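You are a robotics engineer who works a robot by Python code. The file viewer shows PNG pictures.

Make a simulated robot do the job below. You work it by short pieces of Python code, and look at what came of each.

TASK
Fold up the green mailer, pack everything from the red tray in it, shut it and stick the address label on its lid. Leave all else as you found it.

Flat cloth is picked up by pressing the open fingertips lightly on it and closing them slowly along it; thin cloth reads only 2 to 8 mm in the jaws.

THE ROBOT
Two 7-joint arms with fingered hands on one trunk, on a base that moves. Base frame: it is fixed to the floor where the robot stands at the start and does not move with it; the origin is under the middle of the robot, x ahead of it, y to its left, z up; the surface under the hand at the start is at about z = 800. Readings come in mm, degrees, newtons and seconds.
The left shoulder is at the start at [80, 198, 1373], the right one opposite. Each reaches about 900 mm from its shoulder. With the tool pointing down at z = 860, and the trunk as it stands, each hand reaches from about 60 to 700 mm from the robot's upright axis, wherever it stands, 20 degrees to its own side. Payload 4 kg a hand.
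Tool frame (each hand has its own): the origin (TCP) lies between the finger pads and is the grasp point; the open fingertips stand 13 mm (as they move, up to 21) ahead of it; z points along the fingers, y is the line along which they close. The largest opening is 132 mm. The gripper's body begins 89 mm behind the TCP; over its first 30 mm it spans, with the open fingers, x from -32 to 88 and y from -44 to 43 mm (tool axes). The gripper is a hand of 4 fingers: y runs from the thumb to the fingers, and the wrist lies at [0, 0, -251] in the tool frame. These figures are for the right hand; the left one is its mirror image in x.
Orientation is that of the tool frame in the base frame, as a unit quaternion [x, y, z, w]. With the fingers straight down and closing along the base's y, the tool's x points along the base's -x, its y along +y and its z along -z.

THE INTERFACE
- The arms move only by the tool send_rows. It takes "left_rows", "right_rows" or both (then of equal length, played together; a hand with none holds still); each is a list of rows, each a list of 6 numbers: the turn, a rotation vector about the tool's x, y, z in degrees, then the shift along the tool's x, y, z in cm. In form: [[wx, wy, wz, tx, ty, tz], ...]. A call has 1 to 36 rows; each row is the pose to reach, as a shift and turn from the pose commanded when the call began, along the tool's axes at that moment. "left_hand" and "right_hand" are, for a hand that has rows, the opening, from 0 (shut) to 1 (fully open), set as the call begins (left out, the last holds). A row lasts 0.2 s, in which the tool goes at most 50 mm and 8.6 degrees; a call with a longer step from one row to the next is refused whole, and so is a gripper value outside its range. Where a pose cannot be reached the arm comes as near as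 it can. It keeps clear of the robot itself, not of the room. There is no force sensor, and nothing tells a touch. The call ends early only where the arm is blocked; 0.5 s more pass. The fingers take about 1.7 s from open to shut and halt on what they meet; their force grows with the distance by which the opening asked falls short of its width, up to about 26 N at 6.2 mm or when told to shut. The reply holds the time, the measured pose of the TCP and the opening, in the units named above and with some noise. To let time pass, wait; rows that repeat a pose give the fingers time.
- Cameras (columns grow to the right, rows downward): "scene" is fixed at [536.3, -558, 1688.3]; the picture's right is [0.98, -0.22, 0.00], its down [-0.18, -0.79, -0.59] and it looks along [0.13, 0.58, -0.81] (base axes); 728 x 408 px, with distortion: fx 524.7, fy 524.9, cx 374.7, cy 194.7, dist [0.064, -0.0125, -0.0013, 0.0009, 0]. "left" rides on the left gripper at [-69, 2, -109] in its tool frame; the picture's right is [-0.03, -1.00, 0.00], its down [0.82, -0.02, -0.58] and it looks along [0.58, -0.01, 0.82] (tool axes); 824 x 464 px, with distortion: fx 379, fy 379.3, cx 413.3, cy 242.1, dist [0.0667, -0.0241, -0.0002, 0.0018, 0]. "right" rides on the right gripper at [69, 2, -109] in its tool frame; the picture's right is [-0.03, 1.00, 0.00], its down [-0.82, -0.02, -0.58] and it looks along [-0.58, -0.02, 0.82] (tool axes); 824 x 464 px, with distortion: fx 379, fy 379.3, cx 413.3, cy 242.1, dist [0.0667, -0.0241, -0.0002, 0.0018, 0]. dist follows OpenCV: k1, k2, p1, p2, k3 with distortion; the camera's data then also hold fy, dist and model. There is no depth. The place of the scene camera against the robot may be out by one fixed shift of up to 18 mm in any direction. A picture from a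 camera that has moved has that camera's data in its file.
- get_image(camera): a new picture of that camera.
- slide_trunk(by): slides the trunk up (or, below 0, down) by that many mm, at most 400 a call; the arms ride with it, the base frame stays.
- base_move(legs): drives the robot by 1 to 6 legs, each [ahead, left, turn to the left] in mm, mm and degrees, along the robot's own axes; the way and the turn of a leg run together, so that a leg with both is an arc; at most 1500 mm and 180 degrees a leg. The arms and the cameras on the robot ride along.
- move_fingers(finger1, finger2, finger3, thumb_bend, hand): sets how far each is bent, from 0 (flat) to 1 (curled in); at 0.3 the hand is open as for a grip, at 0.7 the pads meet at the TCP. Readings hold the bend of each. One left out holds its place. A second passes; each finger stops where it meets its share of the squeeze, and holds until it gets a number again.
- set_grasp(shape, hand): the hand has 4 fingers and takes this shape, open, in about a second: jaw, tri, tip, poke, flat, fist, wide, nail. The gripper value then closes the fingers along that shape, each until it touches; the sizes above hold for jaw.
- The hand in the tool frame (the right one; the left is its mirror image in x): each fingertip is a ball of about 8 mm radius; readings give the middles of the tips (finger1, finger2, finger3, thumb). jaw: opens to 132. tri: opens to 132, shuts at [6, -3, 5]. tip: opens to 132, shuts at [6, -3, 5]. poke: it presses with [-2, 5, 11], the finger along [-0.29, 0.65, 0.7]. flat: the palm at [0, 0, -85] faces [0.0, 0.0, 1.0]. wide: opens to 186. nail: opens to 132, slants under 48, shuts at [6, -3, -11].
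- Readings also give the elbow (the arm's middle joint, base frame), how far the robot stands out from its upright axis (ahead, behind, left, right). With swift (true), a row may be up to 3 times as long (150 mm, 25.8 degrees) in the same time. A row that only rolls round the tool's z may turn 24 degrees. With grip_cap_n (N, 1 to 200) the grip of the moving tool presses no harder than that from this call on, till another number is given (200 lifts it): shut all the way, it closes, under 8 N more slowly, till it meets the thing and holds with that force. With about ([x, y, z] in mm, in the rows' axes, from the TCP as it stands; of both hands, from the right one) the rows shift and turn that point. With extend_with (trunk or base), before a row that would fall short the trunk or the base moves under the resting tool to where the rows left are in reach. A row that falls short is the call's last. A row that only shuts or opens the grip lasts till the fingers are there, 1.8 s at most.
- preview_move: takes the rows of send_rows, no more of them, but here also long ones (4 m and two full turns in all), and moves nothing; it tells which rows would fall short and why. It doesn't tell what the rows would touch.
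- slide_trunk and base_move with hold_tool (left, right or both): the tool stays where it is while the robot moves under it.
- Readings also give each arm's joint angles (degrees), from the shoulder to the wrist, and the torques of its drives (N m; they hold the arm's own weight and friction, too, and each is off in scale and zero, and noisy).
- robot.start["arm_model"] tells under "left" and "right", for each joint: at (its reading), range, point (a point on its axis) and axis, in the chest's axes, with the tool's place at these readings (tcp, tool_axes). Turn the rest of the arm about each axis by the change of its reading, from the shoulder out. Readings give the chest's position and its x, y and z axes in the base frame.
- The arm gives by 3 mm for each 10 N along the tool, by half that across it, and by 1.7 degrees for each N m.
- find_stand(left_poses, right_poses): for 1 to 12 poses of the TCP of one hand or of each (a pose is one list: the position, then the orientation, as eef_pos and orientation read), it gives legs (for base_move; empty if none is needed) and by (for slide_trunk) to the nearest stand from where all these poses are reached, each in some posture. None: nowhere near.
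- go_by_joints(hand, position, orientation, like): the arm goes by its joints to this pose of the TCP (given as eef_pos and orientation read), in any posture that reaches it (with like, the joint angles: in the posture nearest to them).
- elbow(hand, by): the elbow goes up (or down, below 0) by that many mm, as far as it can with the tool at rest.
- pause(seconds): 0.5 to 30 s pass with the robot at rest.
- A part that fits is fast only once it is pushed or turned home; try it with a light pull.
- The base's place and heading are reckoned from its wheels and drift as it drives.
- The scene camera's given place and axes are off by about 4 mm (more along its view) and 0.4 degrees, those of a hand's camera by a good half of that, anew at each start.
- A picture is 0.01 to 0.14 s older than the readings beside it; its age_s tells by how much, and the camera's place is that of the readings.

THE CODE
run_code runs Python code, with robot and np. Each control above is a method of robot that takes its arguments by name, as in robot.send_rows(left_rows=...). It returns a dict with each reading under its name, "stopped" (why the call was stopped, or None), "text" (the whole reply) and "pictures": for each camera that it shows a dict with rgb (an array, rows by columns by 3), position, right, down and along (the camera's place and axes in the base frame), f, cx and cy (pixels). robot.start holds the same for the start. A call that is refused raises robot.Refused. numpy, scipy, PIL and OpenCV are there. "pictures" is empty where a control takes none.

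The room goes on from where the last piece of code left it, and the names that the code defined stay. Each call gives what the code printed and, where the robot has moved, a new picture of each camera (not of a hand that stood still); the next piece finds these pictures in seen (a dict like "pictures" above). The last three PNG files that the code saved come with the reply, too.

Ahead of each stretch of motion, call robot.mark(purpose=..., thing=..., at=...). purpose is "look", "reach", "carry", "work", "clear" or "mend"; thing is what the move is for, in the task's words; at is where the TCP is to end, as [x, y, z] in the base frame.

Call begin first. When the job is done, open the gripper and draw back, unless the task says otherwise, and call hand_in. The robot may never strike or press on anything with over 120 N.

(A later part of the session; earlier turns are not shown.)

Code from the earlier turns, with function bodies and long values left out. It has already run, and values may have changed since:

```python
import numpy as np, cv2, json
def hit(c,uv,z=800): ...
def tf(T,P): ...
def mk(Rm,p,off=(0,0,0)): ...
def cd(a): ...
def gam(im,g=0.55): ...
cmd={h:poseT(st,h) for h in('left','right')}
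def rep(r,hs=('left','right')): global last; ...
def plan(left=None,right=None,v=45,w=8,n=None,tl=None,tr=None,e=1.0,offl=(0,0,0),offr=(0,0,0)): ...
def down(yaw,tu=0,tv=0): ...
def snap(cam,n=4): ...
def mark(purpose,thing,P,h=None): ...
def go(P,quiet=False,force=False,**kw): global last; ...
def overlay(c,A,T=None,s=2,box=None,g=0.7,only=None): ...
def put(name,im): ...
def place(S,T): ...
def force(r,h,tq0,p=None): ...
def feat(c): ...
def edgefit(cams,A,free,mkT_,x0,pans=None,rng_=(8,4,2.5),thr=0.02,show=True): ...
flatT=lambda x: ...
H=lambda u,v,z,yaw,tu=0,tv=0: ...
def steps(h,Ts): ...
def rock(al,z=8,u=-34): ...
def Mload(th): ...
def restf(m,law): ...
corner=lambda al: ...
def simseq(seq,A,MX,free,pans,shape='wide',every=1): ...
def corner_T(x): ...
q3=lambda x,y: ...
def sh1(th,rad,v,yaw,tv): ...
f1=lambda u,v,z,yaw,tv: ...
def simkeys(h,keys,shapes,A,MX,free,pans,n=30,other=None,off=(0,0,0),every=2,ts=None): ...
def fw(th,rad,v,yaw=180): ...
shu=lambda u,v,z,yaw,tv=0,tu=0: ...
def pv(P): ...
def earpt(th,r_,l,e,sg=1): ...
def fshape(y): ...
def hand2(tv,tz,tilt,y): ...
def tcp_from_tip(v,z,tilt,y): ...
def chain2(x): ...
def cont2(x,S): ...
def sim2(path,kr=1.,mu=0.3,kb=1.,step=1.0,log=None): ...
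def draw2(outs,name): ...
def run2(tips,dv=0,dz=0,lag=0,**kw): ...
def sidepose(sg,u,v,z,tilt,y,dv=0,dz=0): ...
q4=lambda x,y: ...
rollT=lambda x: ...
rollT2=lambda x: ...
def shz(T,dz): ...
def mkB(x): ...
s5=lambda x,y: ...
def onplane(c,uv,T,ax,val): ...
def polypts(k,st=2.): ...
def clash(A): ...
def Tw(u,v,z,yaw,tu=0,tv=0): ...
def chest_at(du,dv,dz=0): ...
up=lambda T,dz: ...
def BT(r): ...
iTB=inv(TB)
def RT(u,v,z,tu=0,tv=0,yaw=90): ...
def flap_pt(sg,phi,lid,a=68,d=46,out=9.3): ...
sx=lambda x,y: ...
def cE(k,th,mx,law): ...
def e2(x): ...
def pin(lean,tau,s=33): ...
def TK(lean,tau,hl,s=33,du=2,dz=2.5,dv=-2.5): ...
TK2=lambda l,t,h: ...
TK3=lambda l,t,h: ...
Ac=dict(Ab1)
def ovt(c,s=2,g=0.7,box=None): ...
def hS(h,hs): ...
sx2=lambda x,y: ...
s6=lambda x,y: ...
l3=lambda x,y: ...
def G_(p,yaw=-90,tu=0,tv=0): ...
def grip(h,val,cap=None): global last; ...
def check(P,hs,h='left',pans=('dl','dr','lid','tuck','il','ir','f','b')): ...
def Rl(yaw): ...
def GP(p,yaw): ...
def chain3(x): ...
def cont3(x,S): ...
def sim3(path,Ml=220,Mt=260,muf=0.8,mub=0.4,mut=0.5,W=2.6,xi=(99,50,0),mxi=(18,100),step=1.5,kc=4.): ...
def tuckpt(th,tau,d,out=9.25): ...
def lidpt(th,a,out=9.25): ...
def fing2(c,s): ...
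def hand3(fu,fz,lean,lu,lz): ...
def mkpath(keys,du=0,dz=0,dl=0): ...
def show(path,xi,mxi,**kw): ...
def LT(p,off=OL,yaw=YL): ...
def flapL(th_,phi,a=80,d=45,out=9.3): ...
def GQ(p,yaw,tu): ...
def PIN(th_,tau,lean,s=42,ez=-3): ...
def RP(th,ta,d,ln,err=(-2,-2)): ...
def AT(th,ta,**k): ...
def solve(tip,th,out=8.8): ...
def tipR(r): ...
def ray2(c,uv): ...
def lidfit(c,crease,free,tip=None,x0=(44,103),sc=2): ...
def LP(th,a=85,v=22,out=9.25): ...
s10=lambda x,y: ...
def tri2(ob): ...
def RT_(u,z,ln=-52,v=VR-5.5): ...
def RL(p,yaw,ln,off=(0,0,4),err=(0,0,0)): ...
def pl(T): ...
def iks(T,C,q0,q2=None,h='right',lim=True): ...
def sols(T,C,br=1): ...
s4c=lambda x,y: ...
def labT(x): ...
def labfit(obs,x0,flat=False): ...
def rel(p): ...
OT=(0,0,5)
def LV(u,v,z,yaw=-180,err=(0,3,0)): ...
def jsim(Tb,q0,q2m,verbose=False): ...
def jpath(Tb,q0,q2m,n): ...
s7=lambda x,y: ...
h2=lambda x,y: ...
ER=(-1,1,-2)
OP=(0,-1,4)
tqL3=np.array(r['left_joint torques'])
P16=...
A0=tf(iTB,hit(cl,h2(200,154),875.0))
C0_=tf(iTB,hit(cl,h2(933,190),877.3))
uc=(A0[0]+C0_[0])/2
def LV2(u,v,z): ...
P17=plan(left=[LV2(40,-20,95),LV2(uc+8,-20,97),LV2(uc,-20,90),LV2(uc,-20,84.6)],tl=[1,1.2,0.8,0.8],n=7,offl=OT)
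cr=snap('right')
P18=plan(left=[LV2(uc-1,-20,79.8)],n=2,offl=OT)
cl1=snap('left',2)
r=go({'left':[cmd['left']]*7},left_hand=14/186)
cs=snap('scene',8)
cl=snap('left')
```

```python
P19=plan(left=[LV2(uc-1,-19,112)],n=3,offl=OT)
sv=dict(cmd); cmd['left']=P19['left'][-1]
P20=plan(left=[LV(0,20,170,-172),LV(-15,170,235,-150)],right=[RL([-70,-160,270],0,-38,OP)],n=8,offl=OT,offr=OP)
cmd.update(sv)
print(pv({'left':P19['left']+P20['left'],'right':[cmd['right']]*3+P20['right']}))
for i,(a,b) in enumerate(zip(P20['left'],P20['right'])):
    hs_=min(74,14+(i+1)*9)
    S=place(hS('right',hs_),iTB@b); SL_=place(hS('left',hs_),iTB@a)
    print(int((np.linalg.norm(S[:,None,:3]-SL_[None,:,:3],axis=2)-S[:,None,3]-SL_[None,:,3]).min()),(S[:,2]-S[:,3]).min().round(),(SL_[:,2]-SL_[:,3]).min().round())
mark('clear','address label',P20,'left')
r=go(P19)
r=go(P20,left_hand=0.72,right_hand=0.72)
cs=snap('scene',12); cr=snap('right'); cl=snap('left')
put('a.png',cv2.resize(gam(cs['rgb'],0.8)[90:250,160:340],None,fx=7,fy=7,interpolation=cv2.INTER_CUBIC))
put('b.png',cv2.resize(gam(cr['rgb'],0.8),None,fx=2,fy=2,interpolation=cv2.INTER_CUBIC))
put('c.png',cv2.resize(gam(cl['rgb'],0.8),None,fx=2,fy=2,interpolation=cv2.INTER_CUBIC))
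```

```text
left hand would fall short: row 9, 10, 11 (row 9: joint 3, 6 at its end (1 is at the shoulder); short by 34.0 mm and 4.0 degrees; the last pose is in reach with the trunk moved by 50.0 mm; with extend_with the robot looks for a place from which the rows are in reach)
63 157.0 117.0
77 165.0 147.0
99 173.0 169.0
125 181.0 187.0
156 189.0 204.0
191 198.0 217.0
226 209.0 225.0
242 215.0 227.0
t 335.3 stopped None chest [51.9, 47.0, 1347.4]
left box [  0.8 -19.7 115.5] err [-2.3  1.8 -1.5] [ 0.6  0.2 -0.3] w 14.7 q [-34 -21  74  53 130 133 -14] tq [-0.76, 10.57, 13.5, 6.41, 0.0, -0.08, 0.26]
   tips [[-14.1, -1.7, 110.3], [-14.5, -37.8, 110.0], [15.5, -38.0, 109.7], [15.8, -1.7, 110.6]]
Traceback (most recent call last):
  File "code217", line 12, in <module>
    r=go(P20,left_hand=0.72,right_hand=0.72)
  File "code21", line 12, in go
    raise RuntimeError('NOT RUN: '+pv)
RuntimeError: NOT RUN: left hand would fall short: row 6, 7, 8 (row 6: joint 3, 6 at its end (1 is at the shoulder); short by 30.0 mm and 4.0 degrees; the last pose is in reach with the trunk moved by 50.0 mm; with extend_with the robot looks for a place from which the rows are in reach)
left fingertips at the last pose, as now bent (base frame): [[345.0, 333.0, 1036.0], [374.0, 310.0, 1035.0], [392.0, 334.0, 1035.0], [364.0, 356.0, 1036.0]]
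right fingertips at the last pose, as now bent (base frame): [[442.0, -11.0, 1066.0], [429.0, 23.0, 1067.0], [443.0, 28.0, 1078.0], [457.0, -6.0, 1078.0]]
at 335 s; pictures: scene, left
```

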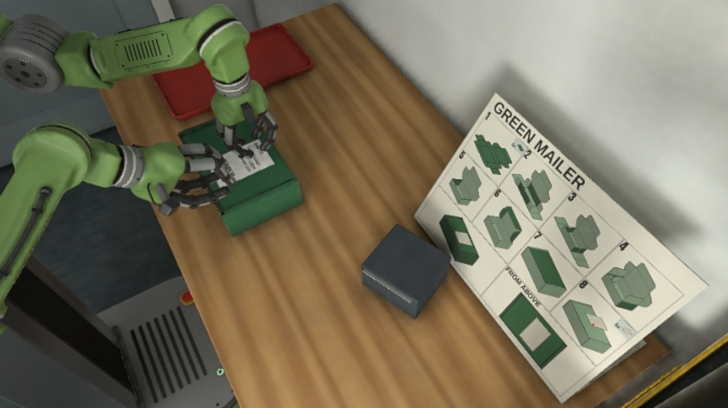

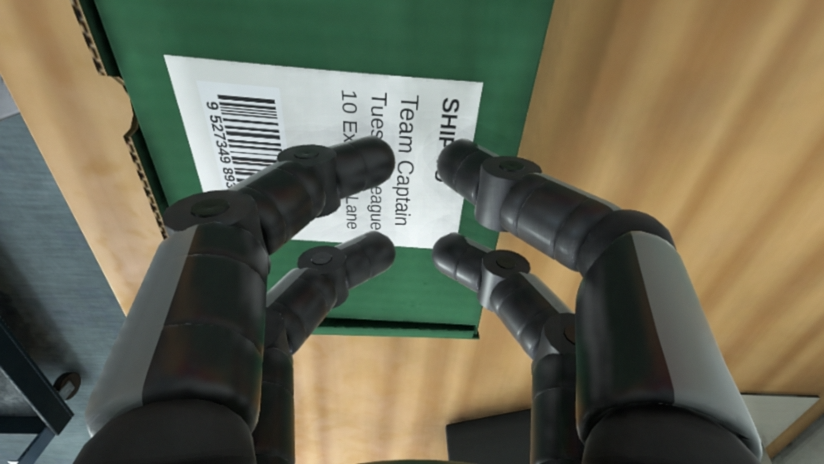

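```python
ok=None
for tu,zz in [(-20,225),(-28,225),(-20,200)]:
    P20=plan(left=[mk(down(-172,tu*0.3,0),[0,20,165],OT),mk(down(-150,tu,0),[-5,175,zz],OT)],right=[RL([-70,-170,270],0,-38,OP)],n=8,offl=OT,offr=OP)
    t=pv(P20); print(tu,zz,t[:150])
    if t.startswith('every'): ok=P20; break
mark('clear','mailer',ok,'left')
r=go(ok,left_hand=0.72,right_hand=0.72)
cs=snap('scene',12); cr=snap('right'); cl=snap('left')
put('a.png',cv2.resize(gam(cs['rgb'],0.8)[90:250,160:340],None,fx=7,fy=7,interpolation=cv2.INTER_CUBIC))
put('b.png',cv2.resize(gam(cr['rgb'],0.8),None,fx=2,fy=2,interpolation=cv2.INTER_CUBIC))
put('c.png',cv2.resize(gam(cl['rgb'],0.8),None,fx=2,fy=2,interpolation=cv2.INTER_CUBIC))
```

```text
-20 225 every row is in reach
t 338.1 stopped None chest [52.4, 47.8, 1345.5]
left box [ -6.5 177.1 230.1] err [0.2 2.1 0.4] [ 0.6  0.1 -0.6] w 131.8 q [ -7 -54  81 100 125 136 -14] tq [-1.51, 3.49, 11.73, 6.27, -0.07, -0.3, 0.34]
   tips [[-74.3, 156.1, 199.6], [-58.3, 124.1, 205.1], [64.7, 198.1, 251.1], [49.0, 230.1, 244.7]]
right box [ -74.9 -168.5  272.9] err [-1.7  1.5  0.4] [ 0.1 -0.2 -0.1] w 132.3 q [ -8 -65  56 138 141 111 -32] tq [0.15, -2.59, 6.97, 5.58, -0.09, -0.47, 0.02]
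   tips [[-130.8, -186.6, 222.8], [-130.9, -150.9, 222.3], [-13.9, -151.0, 314.9], [-13.2, -187.1, 314.5]]
at 338 s; pictures: scene, right, left, a.png, b.png, c.png
```

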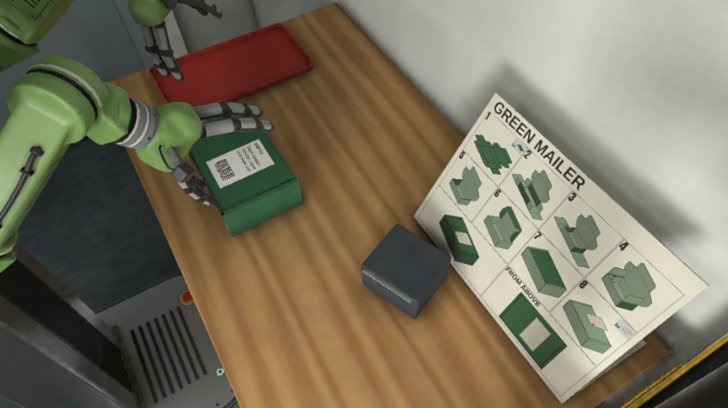

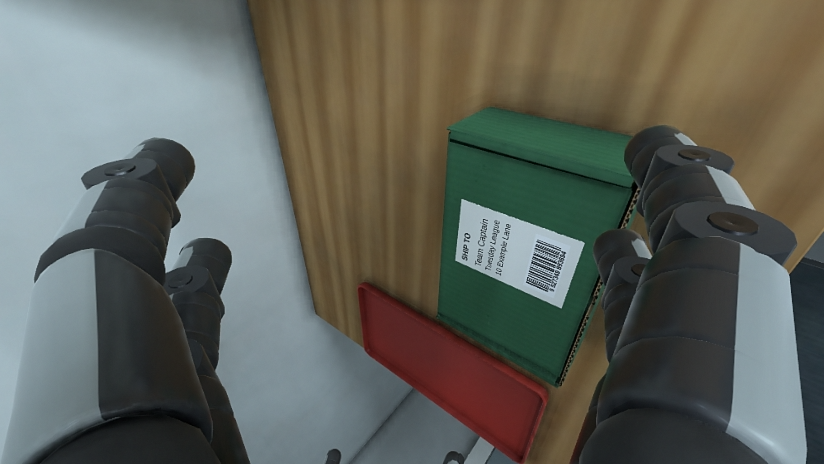

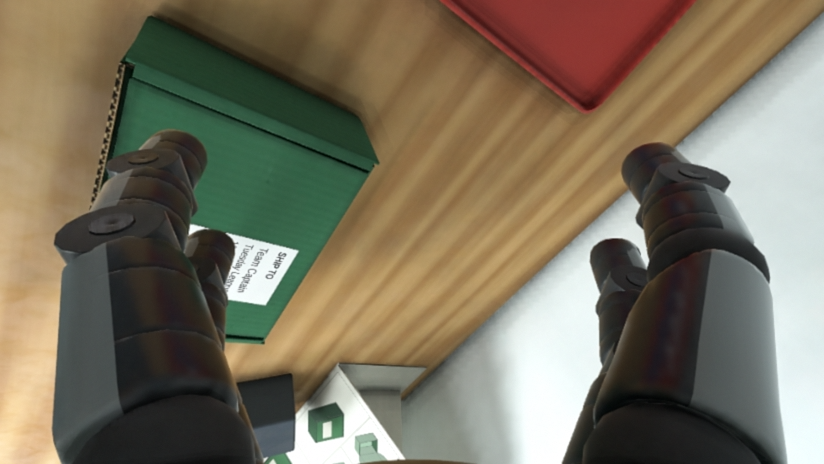

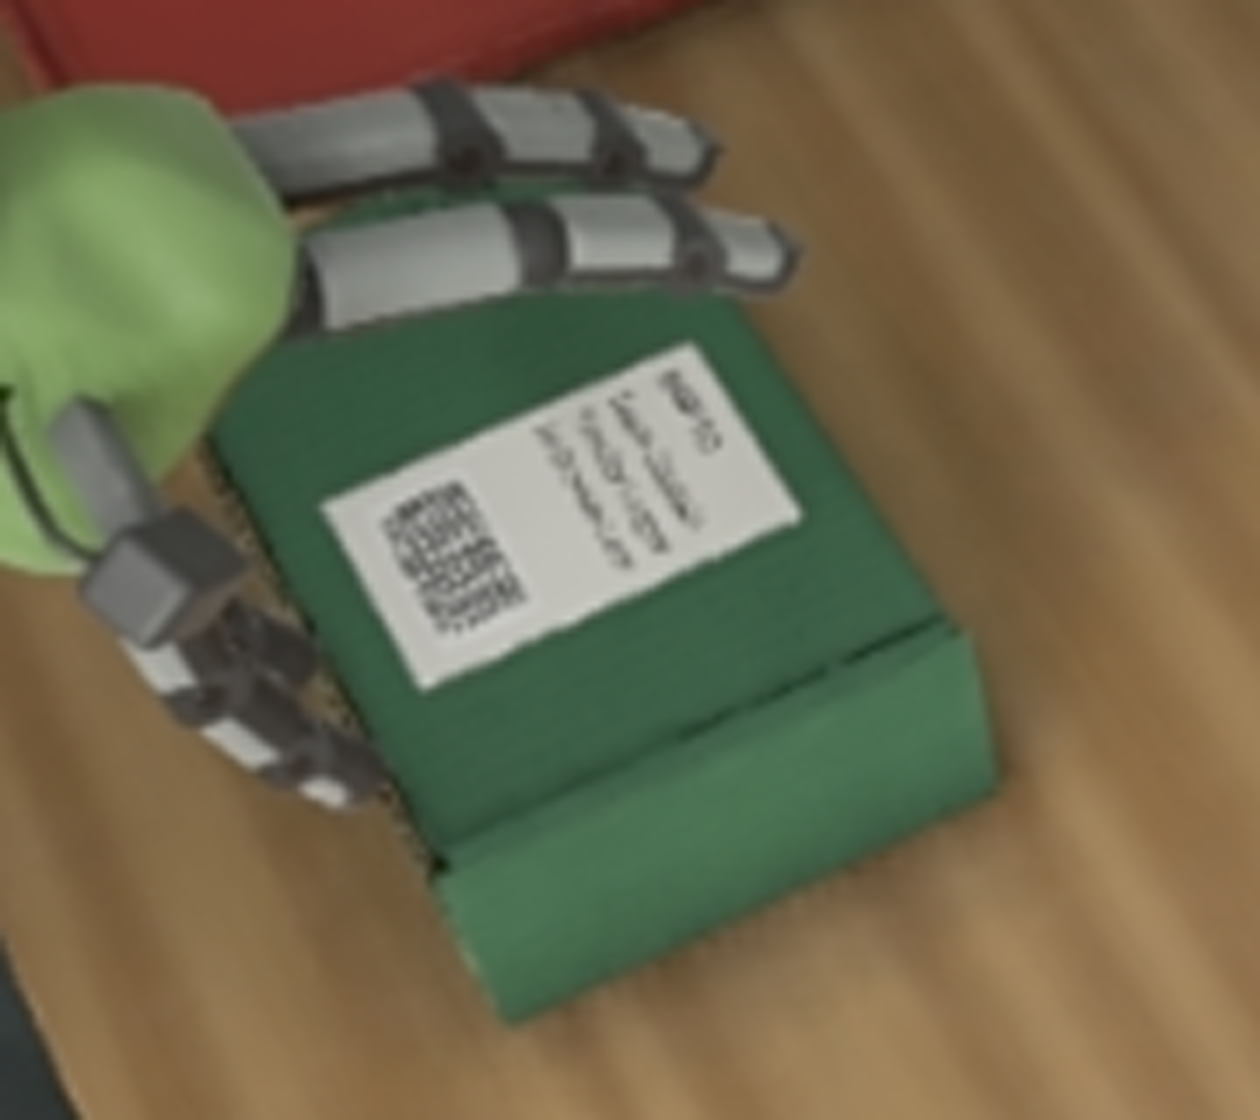

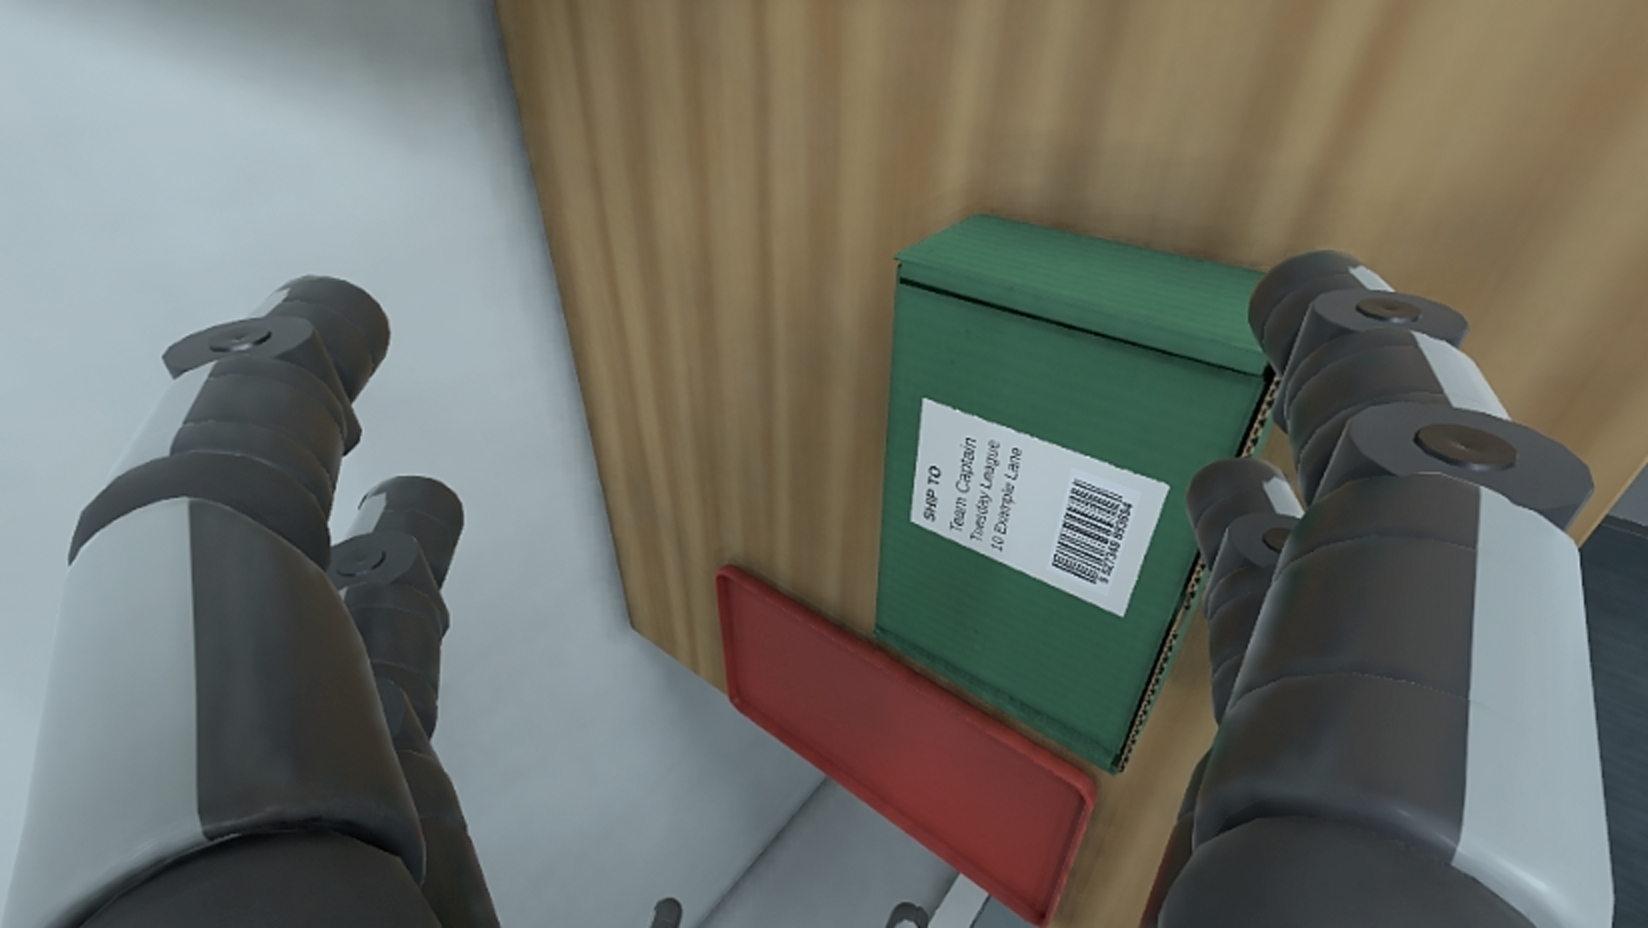

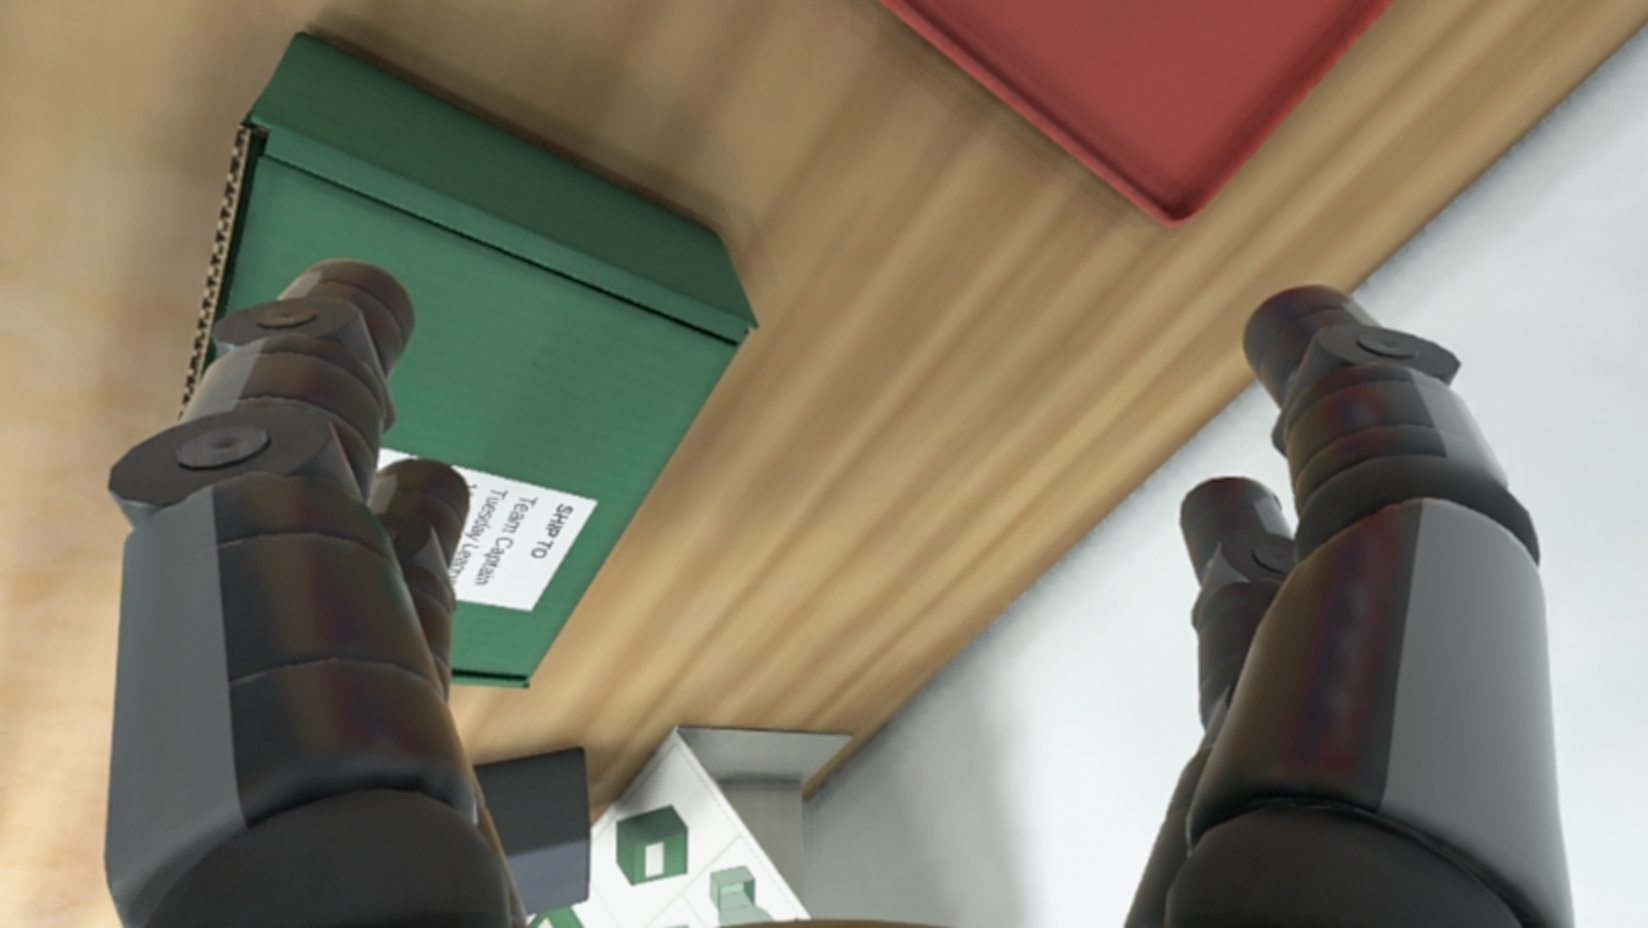

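```python
s0=robot.start['pictures']['scene']['rgb']; s1=snap('scene',8)['rgb']
put('a.png',cv2.resize(np.vstack([np.asarray(s0,np.uint8),np.asarray(s1,np.uint8)]),None,fx=2,fy=2,interpolation=cv2.INTER_CUBIC))
put('b.png',cv2.resize(((np.asarray(s0,float)+np.asarray(s1,float))/2).astype(np.uint8),None,fx=2,fy=2,interpolation=cv2.INTER_CUBIC))
```

```text
at 338 s; pictures: a.png, b.png
```

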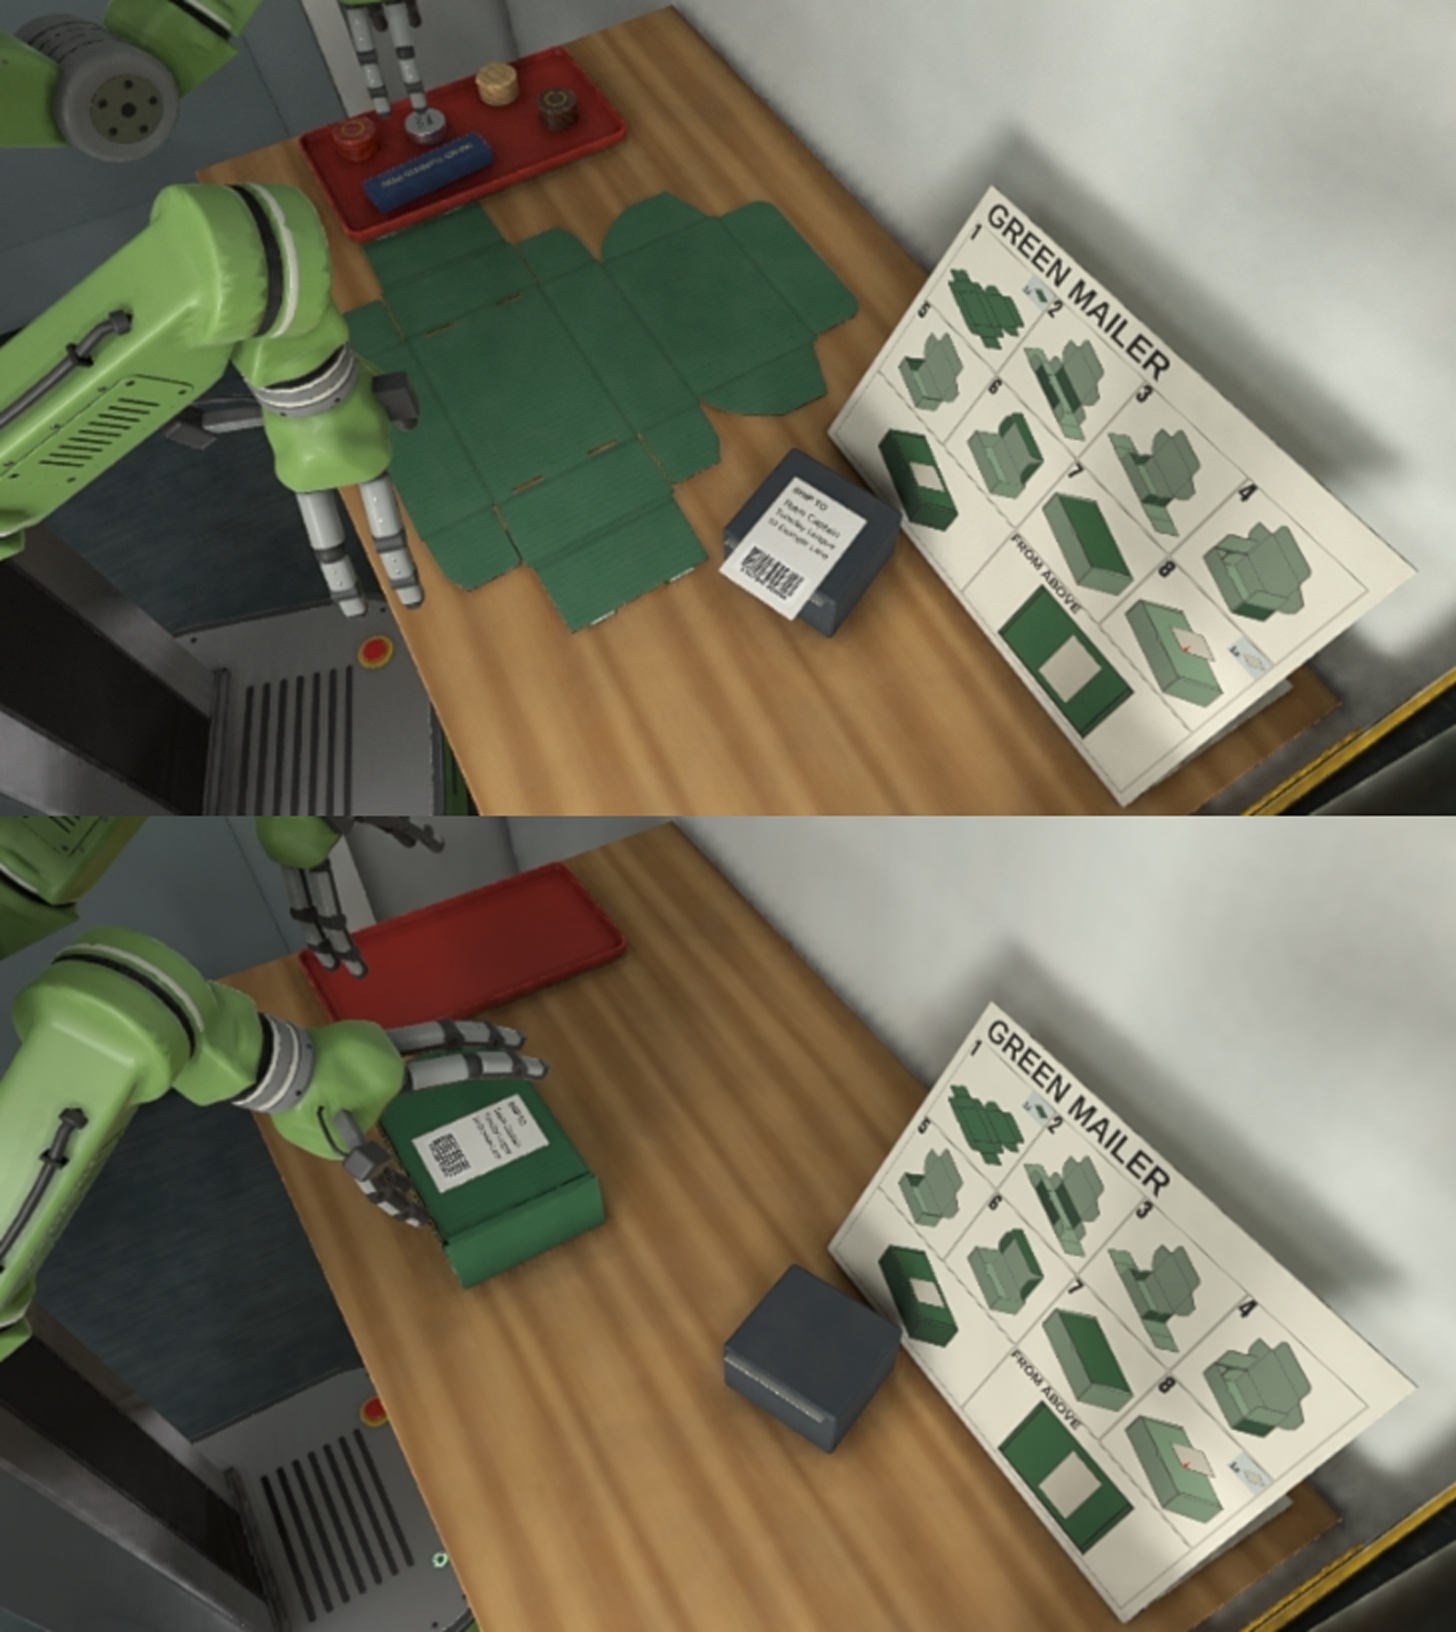

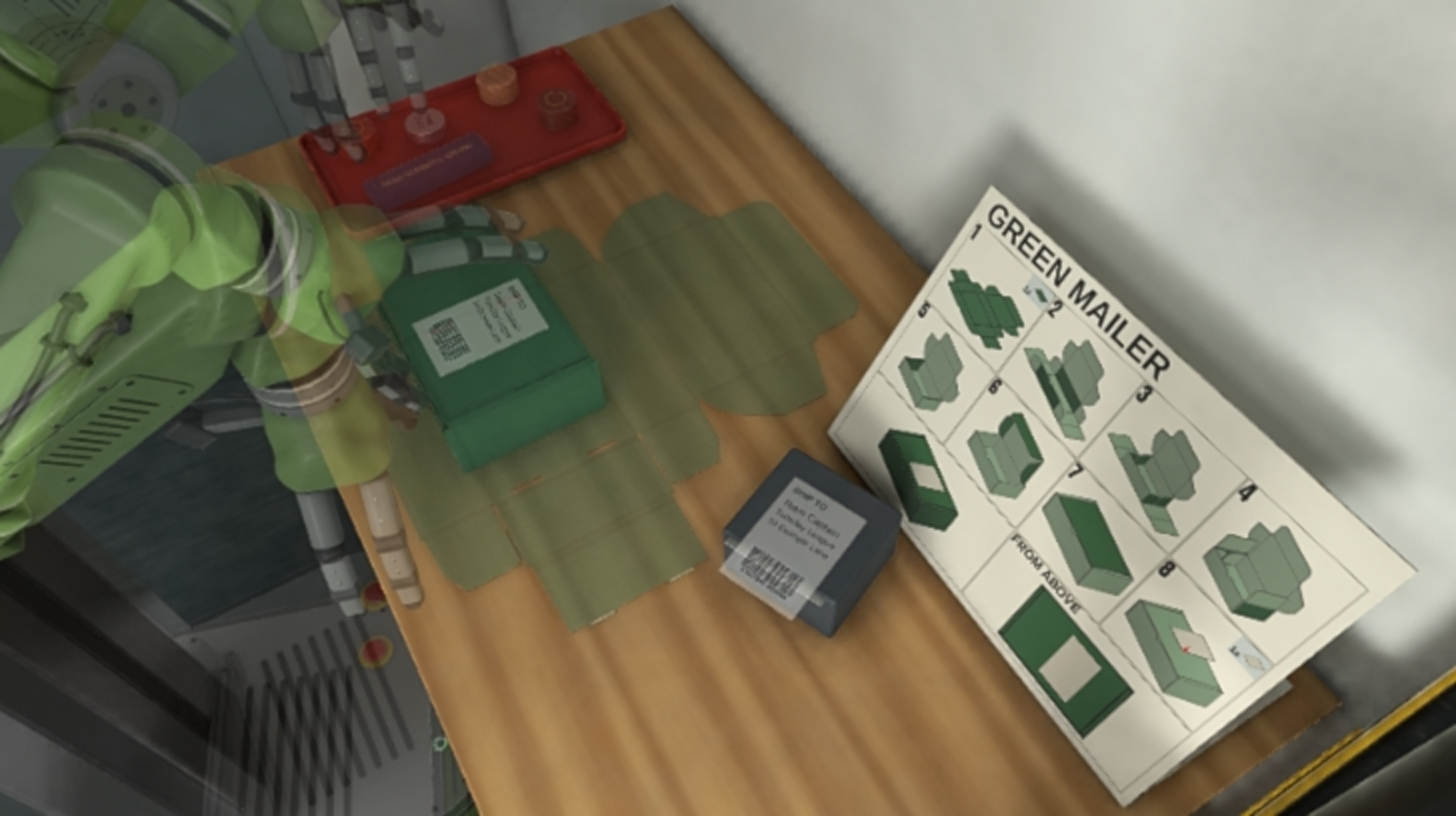

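Request:
hand_in()

```text
Handed in.
```

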